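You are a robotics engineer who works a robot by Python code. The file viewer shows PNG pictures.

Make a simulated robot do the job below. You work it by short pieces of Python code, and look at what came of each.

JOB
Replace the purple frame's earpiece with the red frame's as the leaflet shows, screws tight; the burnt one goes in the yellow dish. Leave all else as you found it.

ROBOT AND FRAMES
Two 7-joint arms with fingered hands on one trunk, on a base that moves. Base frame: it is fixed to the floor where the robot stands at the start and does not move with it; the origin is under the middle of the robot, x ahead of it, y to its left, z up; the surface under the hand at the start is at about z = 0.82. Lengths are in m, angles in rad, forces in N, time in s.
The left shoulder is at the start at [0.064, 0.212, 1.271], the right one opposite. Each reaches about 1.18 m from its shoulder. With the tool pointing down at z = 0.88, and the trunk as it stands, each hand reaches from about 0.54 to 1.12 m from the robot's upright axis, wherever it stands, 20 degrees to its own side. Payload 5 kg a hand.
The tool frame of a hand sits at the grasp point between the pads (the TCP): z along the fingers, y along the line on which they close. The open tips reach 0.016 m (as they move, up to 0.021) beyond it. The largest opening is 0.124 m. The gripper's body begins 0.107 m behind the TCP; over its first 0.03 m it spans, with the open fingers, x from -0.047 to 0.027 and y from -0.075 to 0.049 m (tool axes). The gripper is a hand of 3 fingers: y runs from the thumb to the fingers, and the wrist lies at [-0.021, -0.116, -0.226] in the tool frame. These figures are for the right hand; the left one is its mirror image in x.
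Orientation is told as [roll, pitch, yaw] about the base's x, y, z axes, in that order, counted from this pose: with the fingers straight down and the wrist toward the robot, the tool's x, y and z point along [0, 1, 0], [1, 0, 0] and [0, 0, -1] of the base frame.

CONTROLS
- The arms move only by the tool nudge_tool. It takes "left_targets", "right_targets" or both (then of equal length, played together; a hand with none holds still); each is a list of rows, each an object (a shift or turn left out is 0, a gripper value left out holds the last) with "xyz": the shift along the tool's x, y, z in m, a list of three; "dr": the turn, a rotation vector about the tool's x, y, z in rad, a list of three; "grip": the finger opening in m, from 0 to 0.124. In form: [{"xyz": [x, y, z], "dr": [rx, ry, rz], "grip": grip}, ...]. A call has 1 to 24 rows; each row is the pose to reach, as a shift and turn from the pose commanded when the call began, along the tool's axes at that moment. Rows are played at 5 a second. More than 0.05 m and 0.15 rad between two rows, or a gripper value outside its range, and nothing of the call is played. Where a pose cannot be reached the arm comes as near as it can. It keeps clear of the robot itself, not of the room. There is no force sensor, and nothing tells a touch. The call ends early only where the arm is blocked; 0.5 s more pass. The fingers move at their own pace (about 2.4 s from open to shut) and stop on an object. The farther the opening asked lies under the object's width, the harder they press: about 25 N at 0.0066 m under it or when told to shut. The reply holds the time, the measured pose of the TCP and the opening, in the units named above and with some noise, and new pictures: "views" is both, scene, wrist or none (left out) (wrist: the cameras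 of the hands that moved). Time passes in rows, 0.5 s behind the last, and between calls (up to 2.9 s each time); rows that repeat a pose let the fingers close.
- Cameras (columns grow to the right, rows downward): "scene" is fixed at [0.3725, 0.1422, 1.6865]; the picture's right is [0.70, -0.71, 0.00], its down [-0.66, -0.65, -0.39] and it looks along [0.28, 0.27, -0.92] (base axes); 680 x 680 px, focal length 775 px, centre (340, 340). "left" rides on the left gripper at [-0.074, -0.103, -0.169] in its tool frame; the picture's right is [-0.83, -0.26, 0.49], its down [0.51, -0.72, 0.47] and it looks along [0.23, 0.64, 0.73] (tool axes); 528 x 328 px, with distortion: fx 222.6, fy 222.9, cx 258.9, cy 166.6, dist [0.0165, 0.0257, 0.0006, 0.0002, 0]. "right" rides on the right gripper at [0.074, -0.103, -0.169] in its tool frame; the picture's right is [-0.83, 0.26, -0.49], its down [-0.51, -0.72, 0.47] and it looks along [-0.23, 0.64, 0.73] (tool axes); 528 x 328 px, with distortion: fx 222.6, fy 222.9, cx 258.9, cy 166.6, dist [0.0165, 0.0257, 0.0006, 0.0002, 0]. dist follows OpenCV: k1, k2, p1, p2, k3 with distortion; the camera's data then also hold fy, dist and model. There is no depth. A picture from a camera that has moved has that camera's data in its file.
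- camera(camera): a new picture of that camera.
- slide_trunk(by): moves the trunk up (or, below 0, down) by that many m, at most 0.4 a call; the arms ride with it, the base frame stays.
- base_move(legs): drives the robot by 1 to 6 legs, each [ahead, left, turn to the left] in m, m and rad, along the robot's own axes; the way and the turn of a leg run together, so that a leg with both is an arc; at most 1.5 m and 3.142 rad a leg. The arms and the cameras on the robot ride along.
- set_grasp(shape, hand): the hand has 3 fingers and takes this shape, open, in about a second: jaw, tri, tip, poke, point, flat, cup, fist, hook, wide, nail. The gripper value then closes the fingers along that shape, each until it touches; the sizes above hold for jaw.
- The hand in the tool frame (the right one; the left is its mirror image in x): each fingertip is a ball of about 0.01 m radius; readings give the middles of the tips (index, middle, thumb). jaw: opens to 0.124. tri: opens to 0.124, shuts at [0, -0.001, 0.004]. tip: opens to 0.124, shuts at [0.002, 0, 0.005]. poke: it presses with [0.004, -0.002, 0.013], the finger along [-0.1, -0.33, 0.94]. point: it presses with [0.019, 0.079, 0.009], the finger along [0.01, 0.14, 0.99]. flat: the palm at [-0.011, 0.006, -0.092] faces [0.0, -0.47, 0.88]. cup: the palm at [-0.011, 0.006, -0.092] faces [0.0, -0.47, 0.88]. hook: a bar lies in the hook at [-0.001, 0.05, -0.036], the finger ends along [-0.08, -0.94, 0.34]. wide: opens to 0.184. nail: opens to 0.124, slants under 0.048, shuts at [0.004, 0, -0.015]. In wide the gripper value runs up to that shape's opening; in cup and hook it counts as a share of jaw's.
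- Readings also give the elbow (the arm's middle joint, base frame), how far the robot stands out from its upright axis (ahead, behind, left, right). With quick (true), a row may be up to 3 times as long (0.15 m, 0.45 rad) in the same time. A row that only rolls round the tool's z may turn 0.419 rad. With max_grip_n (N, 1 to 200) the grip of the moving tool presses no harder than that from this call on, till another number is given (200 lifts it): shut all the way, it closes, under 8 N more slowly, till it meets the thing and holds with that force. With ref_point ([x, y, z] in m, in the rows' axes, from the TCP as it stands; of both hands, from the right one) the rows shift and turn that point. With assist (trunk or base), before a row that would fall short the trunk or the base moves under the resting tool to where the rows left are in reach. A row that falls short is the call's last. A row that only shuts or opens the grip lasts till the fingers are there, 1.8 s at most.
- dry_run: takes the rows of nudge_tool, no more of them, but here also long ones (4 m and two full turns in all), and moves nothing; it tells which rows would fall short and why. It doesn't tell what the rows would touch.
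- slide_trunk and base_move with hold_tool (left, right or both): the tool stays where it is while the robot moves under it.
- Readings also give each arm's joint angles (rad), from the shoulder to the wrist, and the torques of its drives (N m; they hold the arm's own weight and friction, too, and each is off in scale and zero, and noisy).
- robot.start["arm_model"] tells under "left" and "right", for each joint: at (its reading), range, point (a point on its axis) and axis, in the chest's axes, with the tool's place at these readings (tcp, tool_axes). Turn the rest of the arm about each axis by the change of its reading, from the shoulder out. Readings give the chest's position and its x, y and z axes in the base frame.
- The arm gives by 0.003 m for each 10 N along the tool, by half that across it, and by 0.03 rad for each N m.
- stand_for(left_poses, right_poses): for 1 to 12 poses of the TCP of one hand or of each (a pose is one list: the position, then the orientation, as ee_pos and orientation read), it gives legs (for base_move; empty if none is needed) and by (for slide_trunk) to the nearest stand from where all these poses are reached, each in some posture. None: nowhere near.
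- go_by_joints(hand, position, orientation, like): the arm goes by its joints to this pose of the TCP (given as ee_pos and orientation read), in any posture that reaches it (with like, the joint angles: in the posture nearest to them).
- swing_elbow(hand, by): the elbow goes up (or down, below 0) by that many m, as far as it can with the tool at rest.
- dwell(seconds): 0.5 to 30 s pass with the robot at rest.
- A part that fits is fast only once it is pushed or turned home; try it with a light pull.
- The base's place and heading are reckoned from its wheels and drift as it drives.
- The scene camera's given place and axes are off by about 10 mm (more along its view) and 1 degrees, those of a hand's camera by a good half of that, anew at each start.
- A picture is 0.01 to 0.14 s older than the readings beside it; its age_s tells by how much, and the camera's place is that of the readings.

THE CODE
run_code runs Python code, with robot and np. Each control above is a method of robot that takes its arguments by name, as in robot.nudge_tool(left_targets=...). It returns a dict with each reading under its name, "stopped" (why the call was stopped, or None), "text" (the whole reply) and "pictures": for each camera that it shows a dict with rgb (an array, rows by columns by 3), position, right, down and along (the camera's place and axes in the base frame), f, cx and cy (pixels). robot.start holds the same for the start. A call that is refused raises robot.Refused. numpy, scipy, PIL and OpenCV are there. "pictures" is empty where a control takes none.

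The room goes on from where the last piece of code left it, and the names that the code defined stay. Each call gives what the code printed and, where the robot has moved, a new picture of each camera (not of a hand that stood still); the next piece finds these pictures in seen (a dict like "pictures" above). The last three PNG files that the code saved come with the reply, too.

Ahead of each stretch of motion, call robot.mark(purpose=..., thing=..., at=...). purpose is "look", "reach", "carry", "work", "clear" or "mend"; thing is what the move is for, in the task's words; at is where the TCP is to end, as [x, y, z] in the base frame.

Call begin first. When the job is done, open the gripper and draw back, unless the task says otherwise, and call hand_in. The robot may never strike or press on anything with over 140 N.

Request:
begin()

```text
The code runs in /workdir/runs/start0.
t: 0.0
left_ee_pos: [0.3473, 0.4912, 0.9509]
left_orientation: [0.0, 0.0, -0.001]
left_finger_gap: 0.1239
left_shape: jaw
left_fingertips: [[-0.0092, 0.0708, 0.004], [0.0164, 0.0708, 0.0045], [0.0, -0.0711, 0.0014]]
left_joint angles: [-0.394, 0.681, 0.977, 2.508, 1.087, -1.339, 0.129]
left_joint torques: [-4.6, 17.66, 11.35, 7.0, -0.07, 1.48, -0.01]
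left_elbow: [-0.1799, 0.5372, 1.0139]
right_ee_pos: [0.6511, 0.0466, 1.0115]
right_orientation: [0.0, 0.0, -0.001]
right_finger_gap: 0.1239
right_shape: jaw
right_fingertips: [[0.0092, 0.0715, 0.0041], [-0.0158, 0.0726, 0.0052], [-0.0001, -0.0728, 0.0023]]
right_joint angles: [1.192, 0.206, -0.768, 2.079, 0.257, -2.011, 0.873]
right_joint torques: [34.52, -3.68, 12.87, 6.99, -0.63, 1.23, 0.33]
right_elbow: [0.4113, -0.2852, 0.9498]
trunk travel left (down, up): [-0.463, 0.101]
robot x, y, heading: [0.0013, 0.0012, 0.0]
stands out: [0.747, 0.267, 0.628, 0.372]
chest position: [0.0456, -0.0009, 1.2799]
chest axes: [[0.9108, 0.0, -0.4128], [0.0, 1.0, 0.0], [0.4128, 0.0, 0.9108]]
at 0 s; pictures: scene, right, left
```

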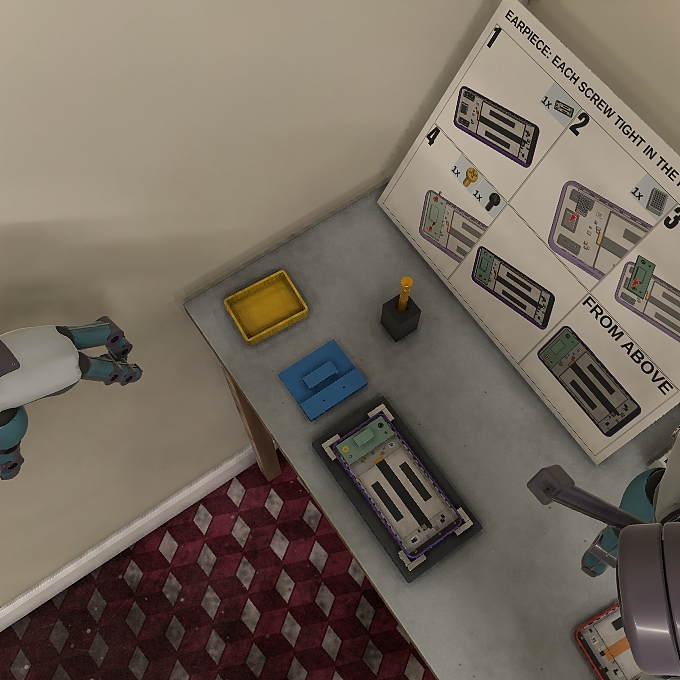

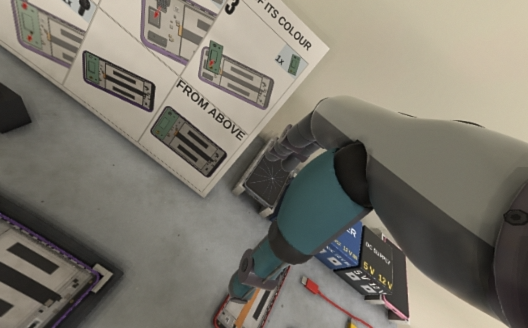

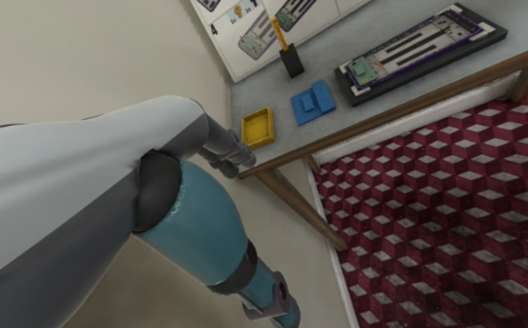

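```python
from PIL import Image
import cv2, json
print(robot.start.keys())
P=robot.start['pictures']
for k,v in P.items():
    print(k,{a:(b if a!='rgb' else b.shape) for a,b in v.items()})
def crop(p,box,s,name):
    im=Image.fromarray(p['rgb'] if isinstance(p,dict) else p).crop(box)
    im=im.resize((int(im.width*s),int(im.height*s)),Image.BICUBIC); im.save(name)
crop(P['scene'],(380,0,680,300),4,'a.png')
crop(P['scene'],(440,200,680,470),4,'b.png')
crop(P['scene'],(210,250,500,600),3.5,'c.png')
print(robot.start['arm_model'])
```

```text
dict_keys(['stopped', 'text', 't', 'left_ee_pos', 'left_orientation', 'left_finger_gap', 'left_shape', 'left_fingertips', 'left_joint angles', 'left_joint torques', 'left_elbow', 'right_ee_pos', 'right_orientation', 'right_finger_gap', 'right_shape', 'right_fingertips', 'right_joint angles', 'right_joint torques', 'right_elbow', 'trunk travel left (down, up)', 'robot x, y, heading', 'stands out', 'chest position', 'chest axes', 'pictures', 'arm_model'])
scene {'position': array([0.3725, 0.1422, 1.6865]), 'right': array([ 0.7009, -0.7133,  0.    ]), 'down': array([-0.6566, -0.6452, -0.3906]), 'along': array([ 0.2786,  0.2738, -0.9206]), 'f': 775.2, 'cx': 340.0, 'cy': 340.0, 'age_s': 0.111, 'rgb': (680, 680, 3)}
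right {'position': array([0.5475, 0.1211, 1.1813]), 'right': array([ 0.2624, -0.8312,  0.4902]), 'down': array([-0.7218, -0.5063, -0.4721]), 'along': array([ 0.6405, -0.2299, -0.7327]), 'f': 222.6, 'cx': 258.9, 'cy': 166.6, 'fy': 222.9, 'dist': array([0.0165, 0.0257, 0.0006, 0.0002, 0.    ]), 'model': 'radial', 'age_s': 0.105, 'rgb': (328, 528, 3)}
left {'position': array([0.2427, 0.4172, 1.1199]), 'right': array([-0.2613, -0.8312, -0.4906]), 'down': array([-0.7221,  0.5057, -0.4722]), 'along': array([ 0.6406,  0.2308, -0.7323]), 'f': 222.6, 'cx': 258.9, 'cy': 166.6, 'fy': 222.9, 'dist': array([0.0165, 0.0257, 0.0006, 0.0002, 0.    ]), 'model': 'radial', 'age_s': 0.094, 'rgb': (328, 528, 3)}
{'left': {'at': [-0.39392, 0.68033, 0.97669, 2.50874, 1.08682, -1.33779, 0.13003], 'range': [[-1.15192, 2.96706], [-0.40143, 2.56563], [-2.56563, 2.56563], [0.03491, 2.51327], [-2.86234, 2.86234], [-2.00713, 2.00713], [-3.00197, 3.00197]], 'point': [[0.02, 0.1279, 0.0], [0.02, 0.2117, 0.0], [-0.0228, 0.302, -0.103], [-0.097, 0.5358, -0.3338], [0.0113, 0.55, -0.2373], [0.2109, 0.5121, -0.0162], [0.2592, 0.5121, -0.0425]], 'axis': [[0.0, -1.0, 0.0], [0.9234, 0.0, -0.3839], [0.2984, -0.629, 0.7178], [0.63, -0.4351, -0.6432], [-0.6647, 0.1262, -0.7364], [-0.0623, -0.9916, -0.1136], [-0.8779, 0.0003, 0.4789]], 'slides': [False, False, False, False, False, False, False], 'tcp': [0.4095, 0.4907, -0.1738], 'tool_axes': [[0.0002, 1.0, -0.0002], [0.9108, -0.0001, 0.4129], [0.4129, -0.0002, -0.9108]]}, 'right': {'at': [1.19206, 0.20647, -0.76725, 2.07904, 0.25726, -2.0101, 0.87266], 'range': [[-1.15192, 2.96706], [-0.40143, 2.56563], [-2.56563, 2.56563], [0.03491, 2.51327], [-2.86234, 2.86234], [-2.00713, 2.00713], [-3.00197, 3.00197]], 'point': [[0.02, -0.128, 0.0], [0.02, -0.2117, 0.0], [0.1505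, -0.2412, -0.0519], [0.4694, -0.2854, -0.151], [0.4915, -0.182, -0.0506], [0.4631, 0.0262, 0.1639], [0.5114, 0.0262, 0.1376]], 'axis': [[0.0, -1.0, 0.0], [-0.3697, 0.0, -0.9291], [0.9094, -0.2051, -0.3619], [0.1195, -0.7045, 0.6995], [-0.0945, 0.6933, 0.7144], [0.367, -0.6428, 0.6724], [0.8778, 0.0, -0.4791]], 'slides': [False, False, False, False, False, False, False], 'tcp': [0.6617, 0.0475, 0.0063], 'tool_axes': [[0.0001, 1.0, 0.0], [0.9109, 0.0, 0.4127], [0.4127, 0.0, -0.9109]]}}
at 0 s; pictures: a.png, b.png, c.png
```

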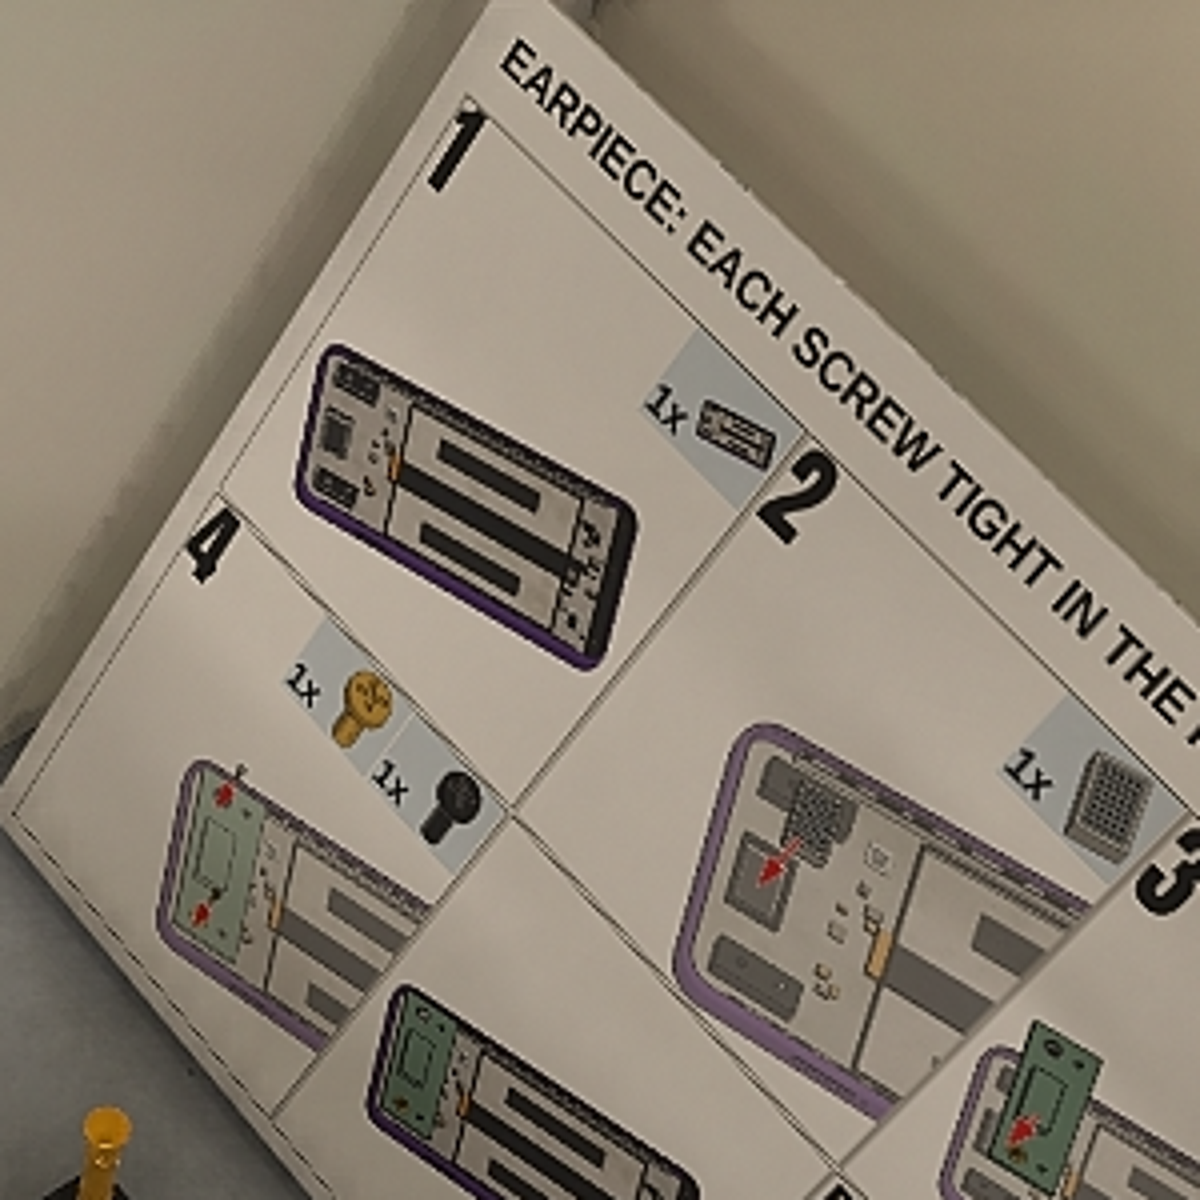

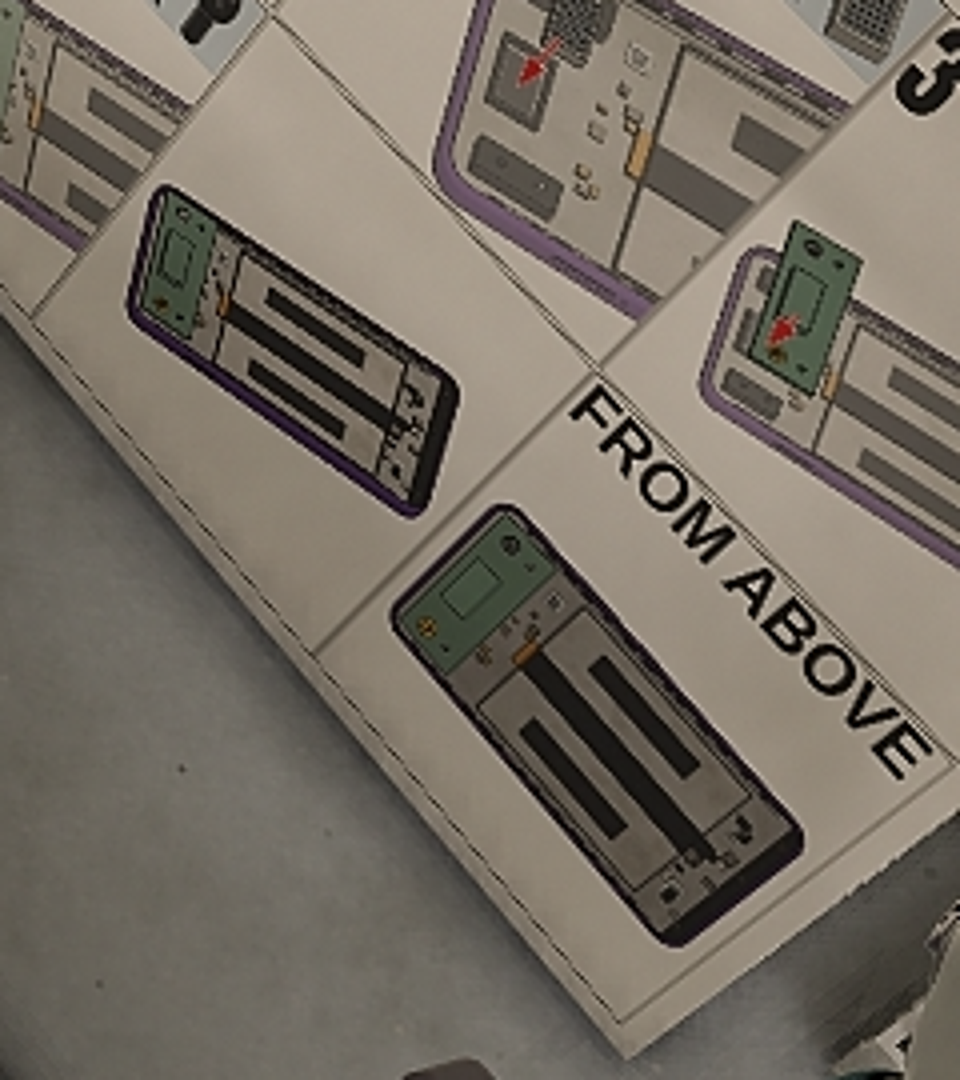

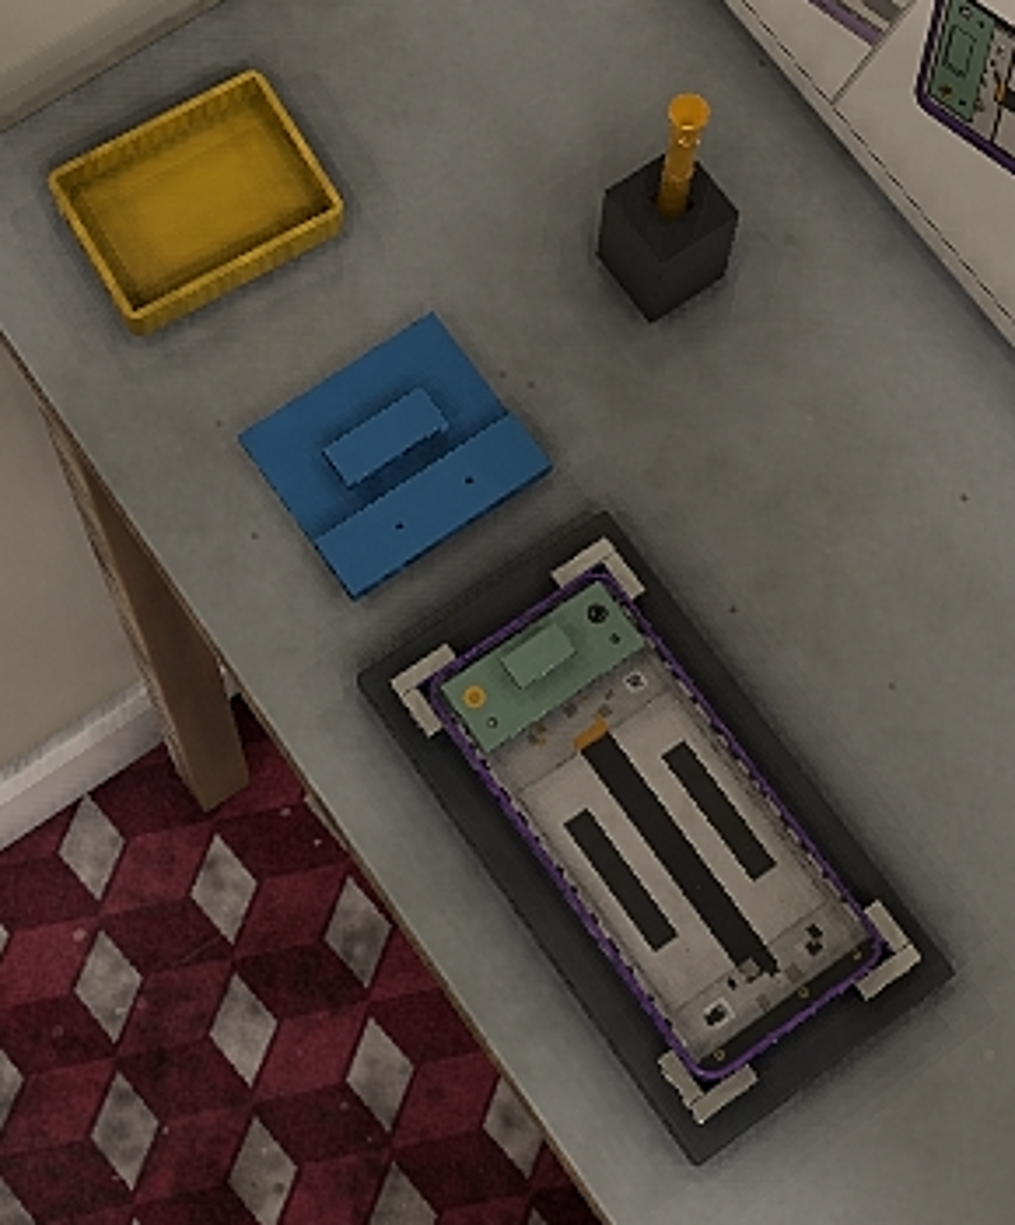

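```python
def avg(cam,n=8):
    ims=[];ps=[]
    for i in range(n):
        r=robot.camera(camera=cam); p=r['pictures'][cam]; ims.append(p['rgb'].astype(np.float32)); ps.append(p)
    p=dict(p); p['rgb']=np.clip(np.mean(ims,0)+.5,0,255).astype(np.uint8); p['fl']=np.mean(ims,0)
    for k in ('position','right','down','along'): p[k]=np.mean([q[k] for q in ps],0)
    return p
def proj(p,X):
    X=np.asarray(X,float); d=X-p['position']
    x=d@p['right']; y=d@p['down']; z=d@p['along']; x=x/z;y=y/z
    if 'dist' in p:
        k1,k2,p1,p2,k3=p['dist']; r2=x*x+y*y; g=1+k1*r2+k2*r2*r2+k3*r2**3
        x,y=x*g+2*p1*x*y+p2*(r2+2*x*x), y*g+p1*(r2+2*y*y)+2*p2*x*y
    return np.stack([p['f']*x+p['cx'],p.get('fy',p['f'])*y+p['cy']],-1)
def ray(p,u,v):
    x=(u-p['cx'])/p['f']; y=(v-p['cy'])/p.get('fy',p['f'])
    if 'dist' in p:
        K=np.array([[p['f'],0,p['cx']],[0,p['fy'],p['cy']],[0,0,1]])
        x,y=cv2.undistortPointsIter(np.array([[[u,v]]],float),K,np.array(p['dist']),None,None,(3,50,1e-10))[0,0]
    d=p['along']+x*p['right']+y*p['down']; return d/np.linalg.norm(d)
def onz(p,u,v,z):
    d=ray(p,u,v); return p['position']+d*(z-p['position'][2])/d[2]
def ortho(p,xr,yr,z,res,name=None,grid=None,gain=1):
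    # picture up = +x, right = -y
    xs=np.arange(xr[1],xr[0],-res); ys=np.arange(yr[1],yr[0],-res)
    Y,X=np.meshgrid(ys,xs); uv=proj(p,np.stack([X,Y,np.full_like(X,z)],-1)).astype(np.float32)
    im=cv2.remap(p['fl'] if 'fl' in p else p['rgb'].astype(np.float32),uv[...,0],uv[...,1],cv2.INTER_CUBIC)
    im=np.ascontiguousarray(np.clip(im*gain,0,255).astype(np.uint8))
    if grid:
        for x in np.arange(np.ceil(xr[0]/grid)*grid,xr[1],grid):
            r=int(round((xr[1]-x)/res)); cv2.line(im,(0,r),(14,r),(255,255,0),1); cv2.putText(im,'%.3f'%x,(16,r+4),0,.4,(255,255,0),1)
            for y in np.arange(np.ceil(yr[0]/grid)*grid,yr[1],grid):
                c=int(round((yr[1]-y)/res)); cv2.circle(im,(c,r),1,(0,255,255),-1)
        for y in np.arange(np.ceil(yr[0]/grid)*grid,yr[1],grid):
            c=int(round((yr[1]-y)/res)); cv2.line(im,(c,0),(c,14),(255,255,0),1); cv2.putText(im,'%.3f'%y,(c-18,26),0,.4,(255,255,0),1)
    if name: Image.fromarray(im).save(name)
    return im
S0=avg('scene',12); R0=avg('right',8); L0=avg('left',8)
ortho(S0,(0.4,1.0),(-0.15,0.65),0.82,0.0006,'a.png',0.05,1.3)
crop(R0,(0,0,528,328),2.6,'b.png')
crop(L0,(200,0,528,200),4,'c.png')
print(robot.camera(camera='scene')['text'])
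```

```text
taken
at 0 s; pictures: a.png, b.png, c.png
```

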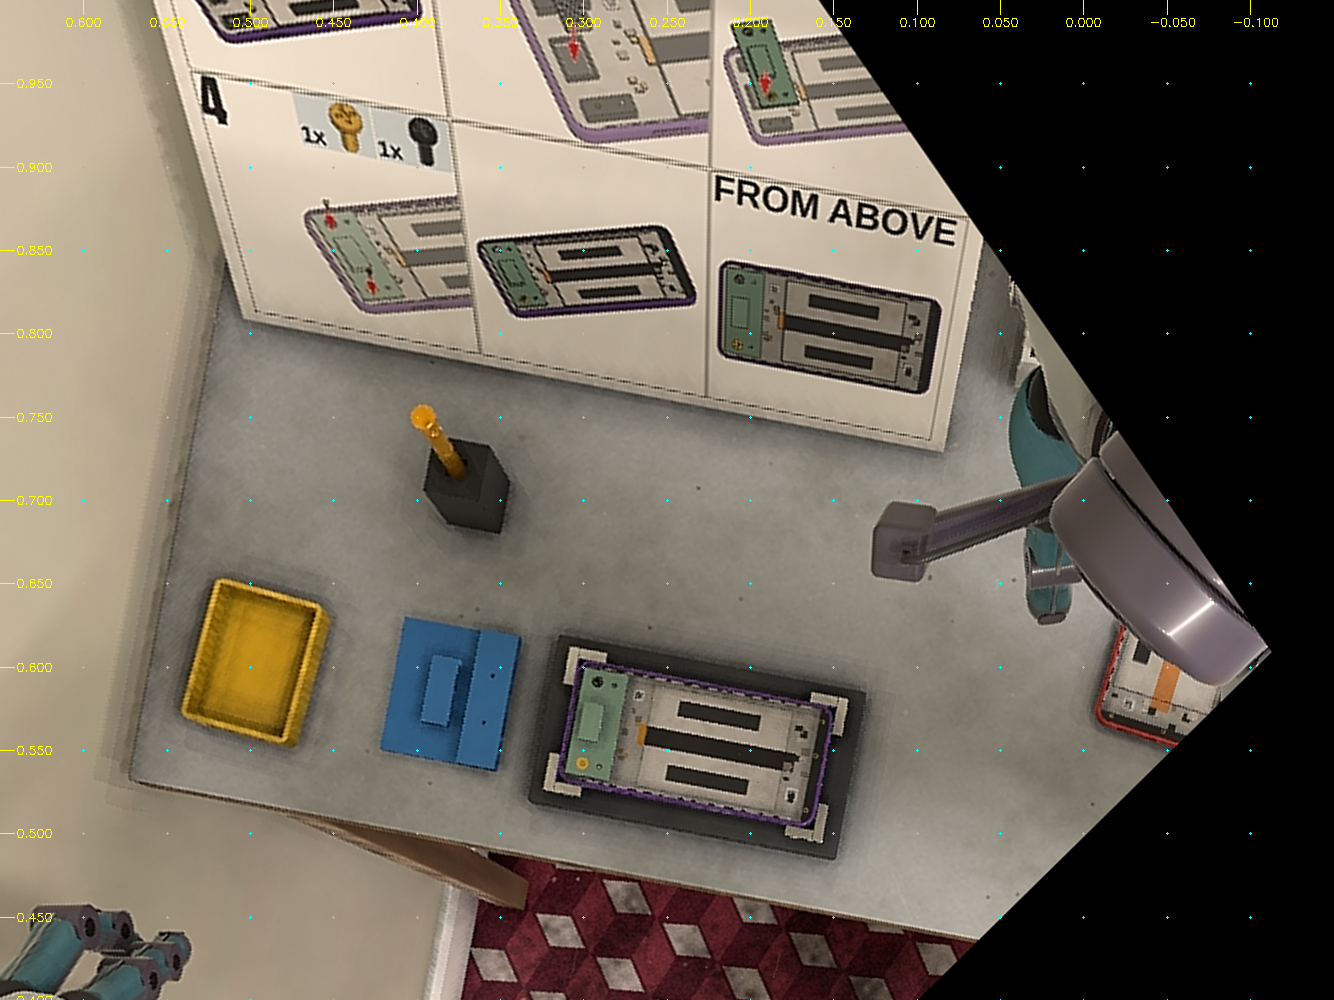

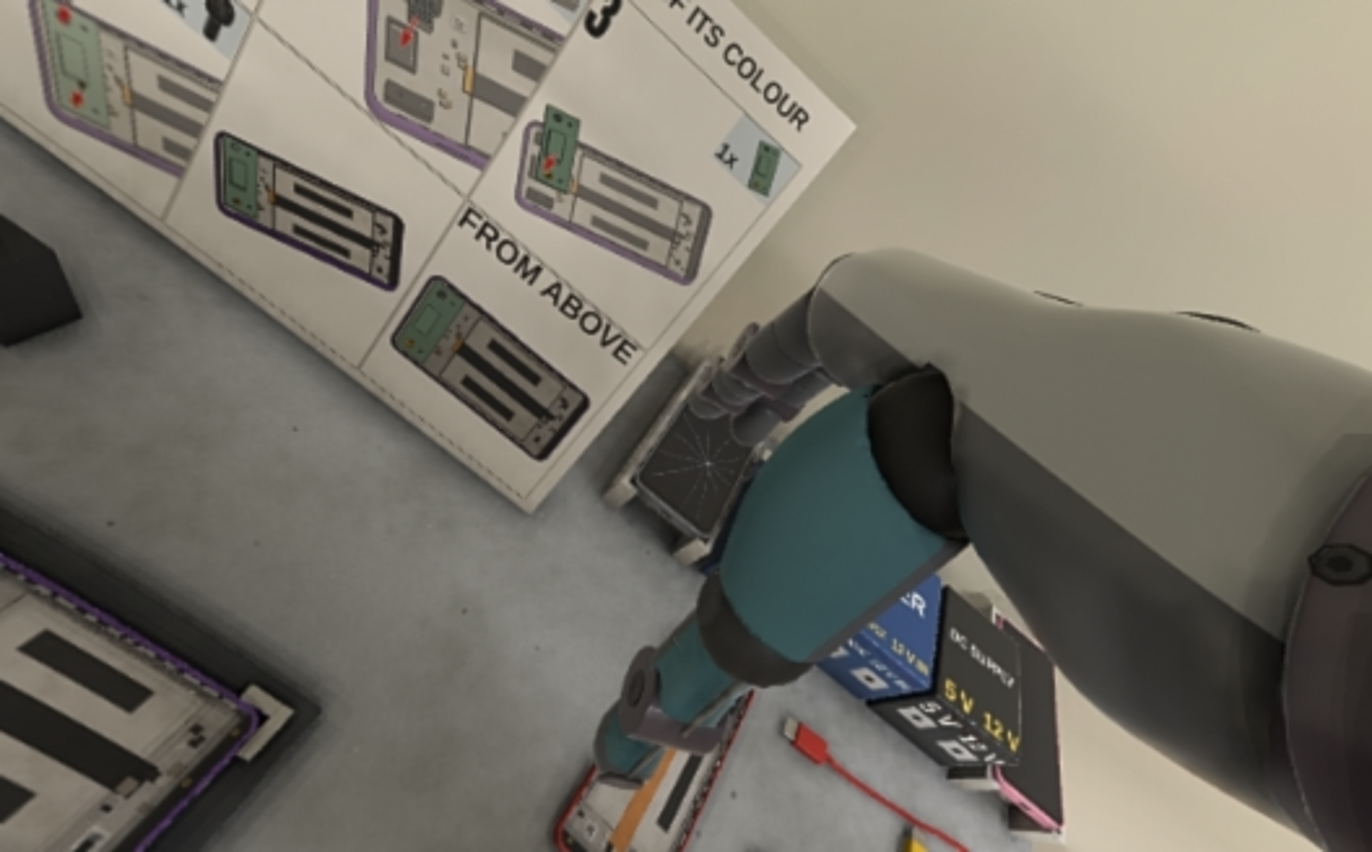

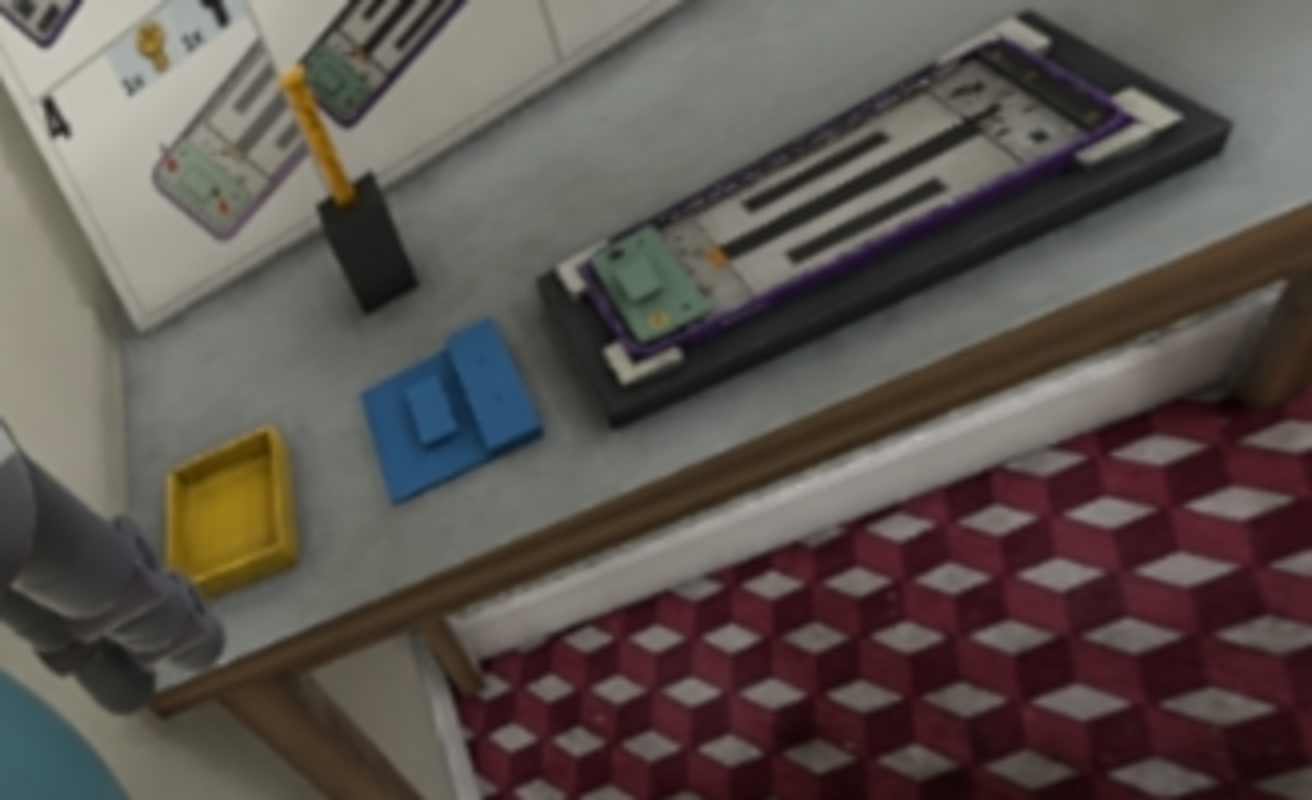

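```python
def zoom(p,box,s,name=None,gain=1,gamma=1,tick=10,marks=None):
    src=p['fl'] if 'fl' in p else p['rgb'].astype(np.float32)
    x0,y0,x1,y1=box
    us=x0+(np.arange(int((x1-x0)*s)))/s; vs=y0+(np.arange(int((y1-y0)*s)))/s
    U,V=np.meshgrid(us,vs)
    im=cv2.remap(src,U.astype(np.float32),V.astype(np.float32),cv2.INTER_LANCZOS4)
    im=np.ascontiguousarray((np.clip(im*gain/255,0,1)**gamma*255).astype(np.uint8))
    if tick:
        for u in range(int(np.ceil(x0/tick)*tick),int(x1),tick):
            c=int(round((u-x0)*s)); cv2.line(im,(c,0),(c,8),(255,255,0),1); cv2.putText(im,str(u),(c-12,20),0,.4,(255,255,0),1)
        for v in range(int(np.ceil(y0/tick)*tick),int(y1),tick):
            r=int(round((v-y0)*s)); cv2.line(im,(0,r),(8,r),(255,255,0),1); cv2.putText(im,str(v),(10,r+4),0,.4,(255,255,0),1)
    if marks is not None:
        for m in np.atleast_2d(marks):
            cv2.drawMarker(im,(int(round((m[0]-x0)*s)),int(round((m[1]-y0)*s))),(255,0,0),cv2.MARKER_CROSS,9,1)
    if name: Image.fromarray(im).save(name)
    return im
def side(ims,name):
    h=max(i.shape[0] for i in ims)
    Image.fromarray(np.hstack([np.pad(i,((0,h-i.shape[0]),(0,4),(0,0))) for i in ims])).save(name)
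side([zoom(S0,(372,268,432,348),11,gamma=.7),zoom(L0,(260,8,315,88),11,gamma=.7)],'a.png')
zoom(S0,(315,390,410,475),12,'b.png',gamma=.8)
zoom(L0,(280,45,390,135),11,'c.png',gamma=.8)
print(robot.start['left_joint angles'],robot.start['left_ee_pos'],robot.start['left_orientation'])
```

```text
[-0.394, 0.681, 0.977, 2.508, 1.087, -1.339, 0.129] [0.3473, 0.4912, 0.9509] [0.0, 0.0, -0.001]
at 0 s; pictures: a.png, b.png, c.png
```

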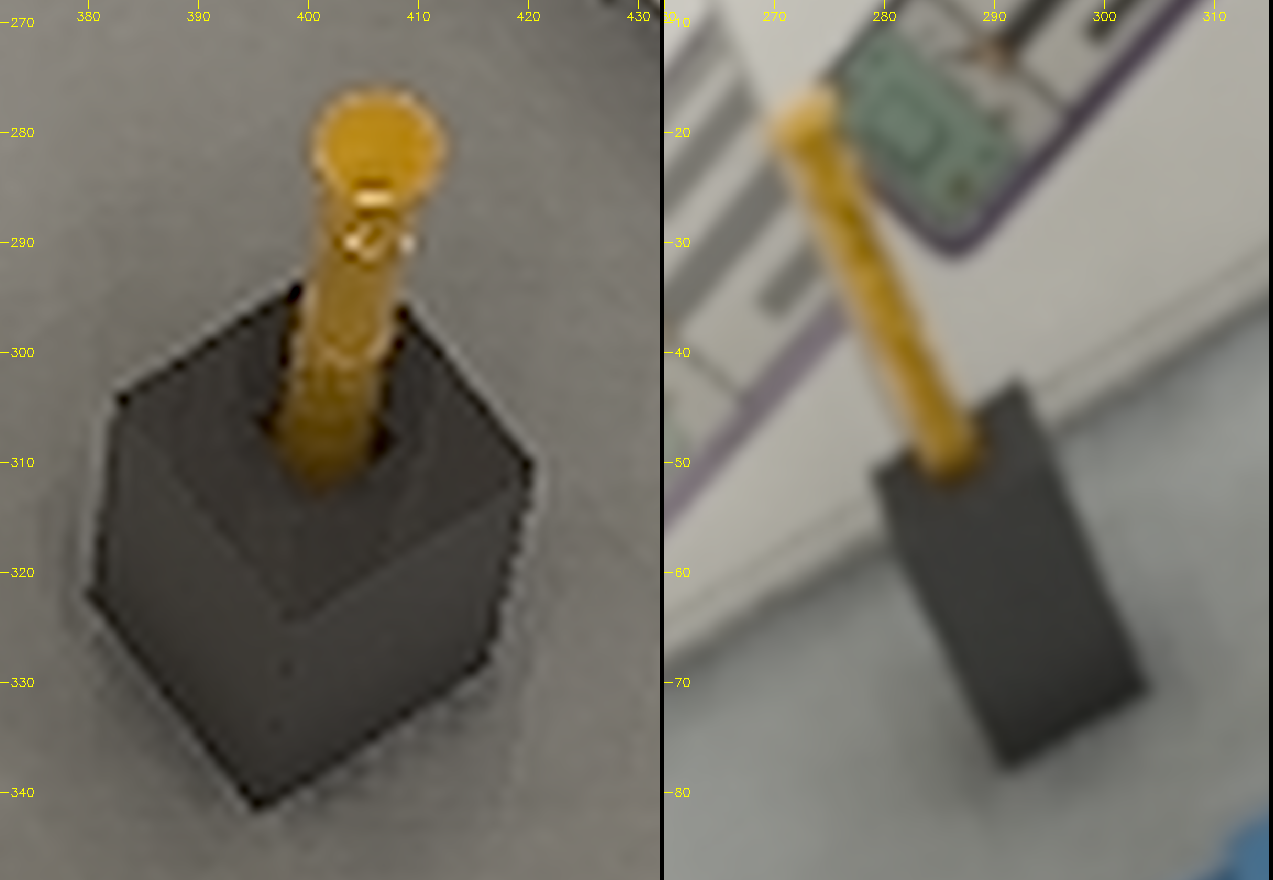

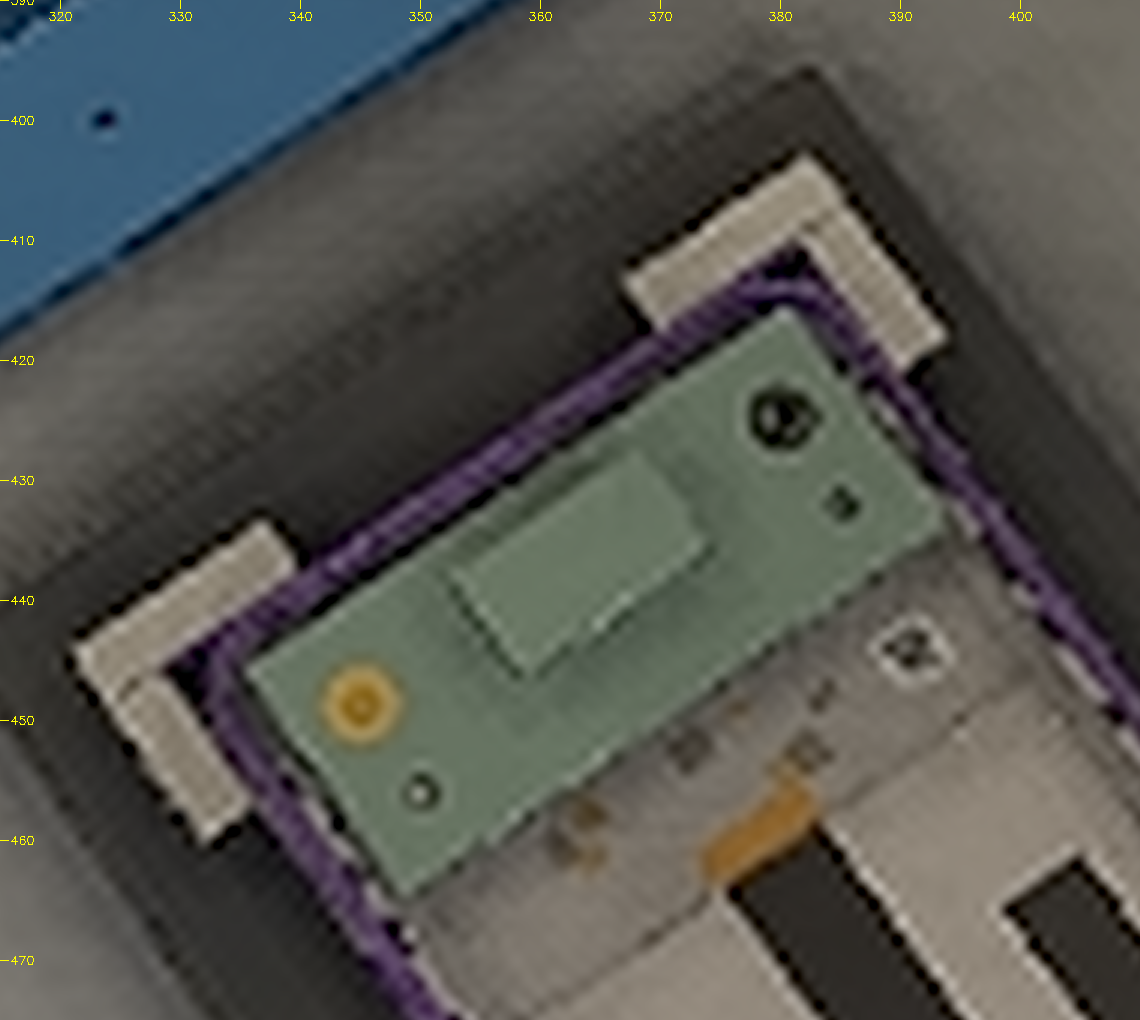

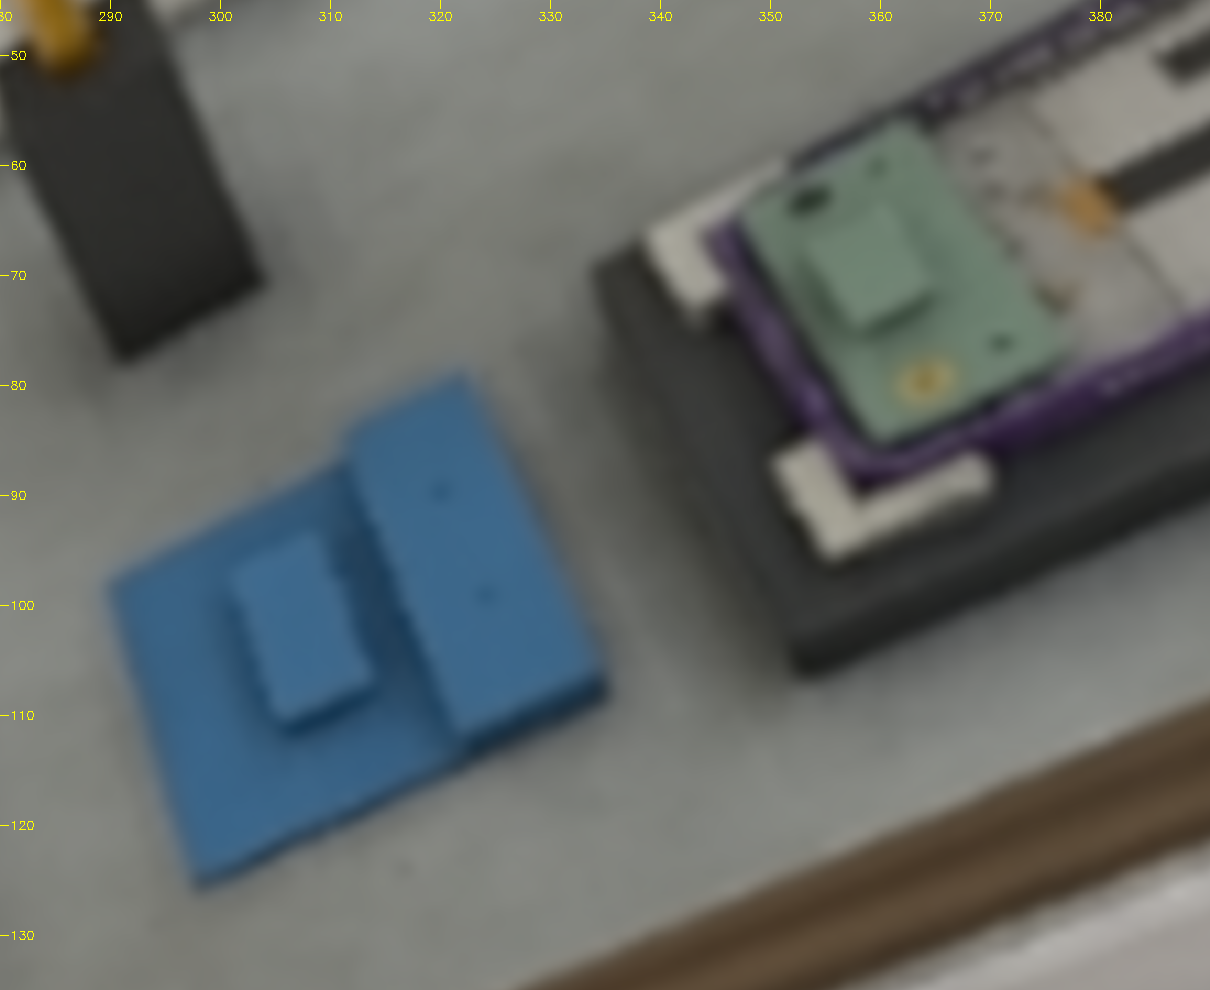

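```python
from scipy.spatial.transform import Rotation as Rot
from scipy.optimize import least_squares
np.set_printoptions(precision=4,suppress=True,linewidth=170)
def tri(obs):
    A=np.zeros((3,3));b=np.zeros(3)
    for p,uv in obs:
        d=ray(p,*uv); M=np.eye(3)-np.outer(d,d); A+=M; b+=M@p['position']
    X=np.linalg.solve(A,b)
    return X,[np.round(proj(p,X)-uv,1) for p,uv in obs]
for n,a,b in [('drvtop',(406.3,281),(272.7,18)),('drvbase',(401.3,308),(286,49)),('standcorner',(395.5,341.5),(303.7,71)),('standc2',(380,322),(291,78)),
  ('brass',(345.1,448.7),(364,79.6)),('black',(380.2,424.8),(353.5,63.2)),('pinb',(350.1,456),(371,76.2)),('pink',(385.1,431.8),(359.8,60)),('hole1',(323.7,399.9),(324.2,99.2)),('hole2',(343.6,386.8),(320,89.6))]:
    print(n,*tri([(S0,a),(L0,b)]))
st=robot.start
R00=np.array([[0,1,0],[1,0,0],[0,0,-1.]]).T
def ori2R(o): return Rot.from_euler('xyz',o).as_matrix()@R00
def R2ori(R): return Rot.from_matrix(R@R00.T).as_euler('xyz')
AM=st['arm_model']
def fk(h,q,cp=None,cA=None,full=False):
    m=AM[h]; cp=np.array(st['chest position'] if cp is None else cp); C=np.array(st['chest axes'] if cA is None else cA).T
    R=np.eye(3);t=np.zeros(3);pts=[];axs=[]
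    for i in range(7):
        a=np.array(m['axis'][i]);a=a/np.linalg.norm(a);p=np.array(m['point'][i])
        pts.append(cp+C@(R@p+t));axs.append(C@R@a)
        Ri=cv2.Rodrigues(a*(q[i]-m['at'][i]))[0]
        t=R@(p-Ri@p)+t; R=R@Ri
    P=cp+C@(R@np.array(m['tcp'])+t); Rt=C@R@np.array(m['tool_axes']).T
    return (P,Rt,np.array(pts),np.array(axs)) if full else (P,Rt)
for h in ('left','right'):
    P_,R_,pts,axs=fk(h,st[h+'_joint angles'],full=True); print(P_,R2ori(R_),pts)
# wall line from the table's left edge / skirting
for uv in [(186,303),(383,185)]: print(onz(S0,*uv,0.82))
for uv in [(0,609),(250,447)]: print('skirt',onz(S0,*uv,0.08))
for uv in [(0,628),(255,463)]: print('floor',onz(S0,*uv,0.0))
```

```text
drvtop [0.6977 0.3581 0.9358] [array([1.9, 4. ]), array([-2.6,  0.3])]
drvbase [0.696  0.3585 0.8721] [array([1.2, 2.8]), array([-1.7,  0.2])]
standcorner [0.6797 0.3473 0.8161] [array([1.2, 3.4]), array([-2.1,  0.1])]
standc2 [0.6849 0.3776 0.8168] [array([1.6, 3.9]), array([-2.4,  0.2])]
brass [0.5352 0.2931 0.8388] [array([0.6, 4.8]), array([-3.7, -0. ])]
black [0.5831 0.284  0.839 ] [array([0.8, 4.7]), array([-3.3,  0.1])]
pinb [0.5328 0.2831 0.8393] [array([0.6, 5. ]), array([-3.9, -0. ])]
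pink [0.5806 0.2742 0.8395] [array([0.8, 4.9]), array([-3.6,  0.1])]
hole1 [0.5633 0.3545 0.8231] [array([1.1, 4.3]), array([-2.9,  0. ])]
hole2 [0.5912 0.3492 0.8235] [array([1.2, 4.1]), array([-2.8,  0.1])]
[0.3467 0.4903 0.9525] [ 0.0008  0.0013 -0.0006] [[ 0.0638  0.127   1.2716]
 [ 0.0638  0.2108  1.2716]
 [-0.0176  0.3012  1.1955]
 [-0.1804  0.5351  1.0161]
 [-0.0419  0.5494  1.0593]
 [ 0.2312  0.5115  1.1782]
 [ 0.2642  0.5115  1.1342]]
[0.6505 0.0469 1.0123] [-0.0006  0.0008 -0.0001] [[ 0.0638 -0.1289  1.2716]
 [ 0.0638 -0.2126  1.2716]
 [ 0.1613 -0.242   1.1705]
 [ 0.4108 -0.2861  0.9485]
 [ 0.4723 -0.1826  1.0308]
 [ 0.5349  0.0257  1.2379]
 [ 0.568   0.0257  1.1939]]
[0.5365 0.571  0.82  ]
[0.834  0.5158 0.82  ]
skirt [-0.0179  0.694   0.08  ]
skirt [0.5482 0.5833 0.08  ]
floor [-0.0591  0.6912  0.    ]
floor [0.54   0.5707 0.    ]
at 0 s; pictures: none, as the robot has not moved
```

```python
CMD={h:(np.array(st[h+'_ee_pos']),ori2R(st[h+'_orientation'])) for h in ('left','right')}
def Ry(yaw): return ori2R([0,0,yaw])
def row(P0,R0_,P,R,g=None):
    d={'xyz':[float(v) for v in R0_.T@(np.array(P)-P0)],'dr':[float(v) for v in Rot.from_matrix(R0_.T@R).as_rotvec()]}
    if g is not None: d['grip']=float(g)
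    return d
for h in ('left','right'):
  for sg in (1,-1):
    P0,R0_=CMD[h]
    rows=[row(P0,R0_,[0.56,0.29,0.925],Ry(sg*a)) for a in np.arange(0,3.1,0.3)]
    r=robot.dry_run(**{h+'_targets':rows}); print(h,sg,r['text'],'\n')
print({k:v for k,v in r.items() if k!='text'})
```

```text
left 1 left hand would fall short: row 1, 8, 9, 10, 11 (row 1: joint 4 at its end (1 is at the shoulder); short by 0.28 m and 0.0 rad; another posture of the arm reaches the last pose; with assist the robot looks for a place from which the rows are in reach)
left fingertips at the last pose, as now bent (base frame): [[0.491, 0.309, 0.922], [0.487, 0.284, 0.921], [0.631, 0.28, 0.924]] 

left -1 left hand would fall short: row 1 (row 1: joint 4 at its end (1 is at the shoulder); short by 0.28 m and 0.0 rad; another posture of the arm reaches the last pose; with assist the robot looks for a place from which the rows are in reach)
left fingertips at the last pose, as now bent (base frame): [[0.488, 0.288, 0.922], [0.492, 0.264, 0.921], [0.631, 0.3, 0.924]] 

right 1 every row is in reach
right fingertips at the last pose, as now bent (base frame): [[0.488, 0.292, 0.921], [0.491, 0.317, 0.92], [0.631, 0.281, 0.923]] 

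right -1 right hand would fall short: row 7, 8, 9, 10, 11 (row 7: joint 2, 7 at its end (1 is at the shoulder); short by 0.002 m and 0.349 rad; another posture of the arm reaches the last pose; with assist the robot looks for a place from which the rows are in reach)
right fingertips at the last pose, as now bent (base frame): [[0.491, 0.272, 0.921], [0.486, 0.296, 0.92], [0.631, 0.301, 0.923]] 

{'stopped': None, 'right hand would fall short': 'row 7, 8, 9, 10, 11 (row 7: joint 2, 7 at its end (1 is at the shoulder); short by 0.002 m and 0.349 rad; another posture of the arm reaches the last pose; with assist the robot looks for a place from which the rows are in reach)', 'right fingertips at the last pose, as now bent (base frame)': [[0.491, 0.272, 0.921], [0.486, 0.296, 0.92], [0.631, 0.301, 0.923]], 'pictures': {}}
at 0 s; pictures: scene
```

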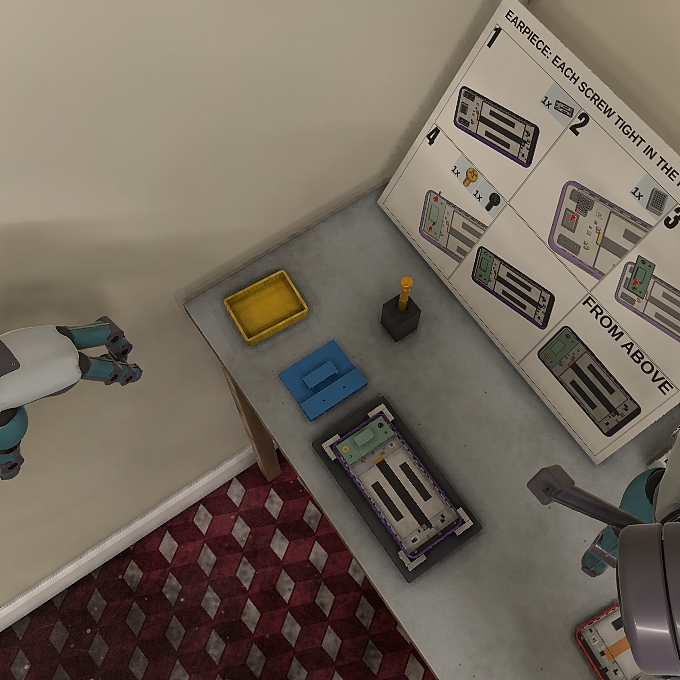

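```python
rs=[robot.camera(camera='right') for i in range(10)]
print(rs[0].keys())
print(np.array([r['pictures']['right']['position'] for r in rs]))
print(np.array([r['pictures']['right']['along'] for r in rs]))
P0,R0_=CMD['right']
for yaw in (0,0.6,1.2):
    rows=[row(P0,R0_,P,Ry(y)) for P,y in [([0.66,0.15,1.01],yaw/3),([0.68,0.28,1.0],yaw*2/3),([0.70,0.36,0.98],yaw),([0.70,0.36,0.9],yaw),([0.70,0.36,0.98],yaw),([0.56,0.29,0.95],0),([0.535,0.29,0.91],-0.6),([0.535,0.29,0.91],-1.2),([0.535,0.29,0.91],0),([0.535,0.29,0.91],1.5),([0.535,0.29,0.91],3.0)]]
    print(robot.dry_run(right_targets=rows)['text'])
```

```text
dict_keys(['stopped', 'text', 'taken', 'pictures'])
[[0.5475 0.1211 1.1813]
 [0.5475 0.1211 1.1813]
 [0.5475 0.1211 1.1813]
 [0.5475 0.1211 1.1813]
 [0.5475 0.1211 1.1813]
 [0.5475 0.1211 1.1813]
 [0.5475 0.1211 1.1813]
 [0.5475 0.1211 1.1813]
 [0.5475 0.1211 1.1813]
 [0.5475 0.1211 1.1813]]
[[ 0.6405 -0.2299 -0.7327]
 [ 0.6405 -0.2299 -0.7327]
 [ 0.6405 -0.2299 -0.7327]
 [ 0.6405 -0.2299 -0.7327]
 [ 0.6405 -0.2299 -0.7327]
 [ 0.6405 -0.2299 -0.7327]
 [ 0.6405 -0.2299 -0.7327]
 [ 0.6405 -0.2299 -0.7327]
 [ 0.6405 -0.2299 -0.7327]
 [ 0.6405 -0.2299 -0.7327]]
every row is in reach
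right fingertips at the last pose, as now bent (base frame): [[0.463, 0.292, 0.906], [0.466, 0.317, 0.905], [0.606, 0.281, 0.908]]
every row is in reach
right fingertips at the last pose, as now bent (base frame): [[0.463, 0.292, 0.906], [0.466, 0.317, 0.905], [0.606, 0.281, 0.908]]
every row is in reach
right fingertips at the last pose, as now bent (base frame): [[0.463, 0.292, 0.906], [0.466, 0.317, 0.905], [0.606, 0.281, 0.908]]
at 0 s; pictures: scene
```

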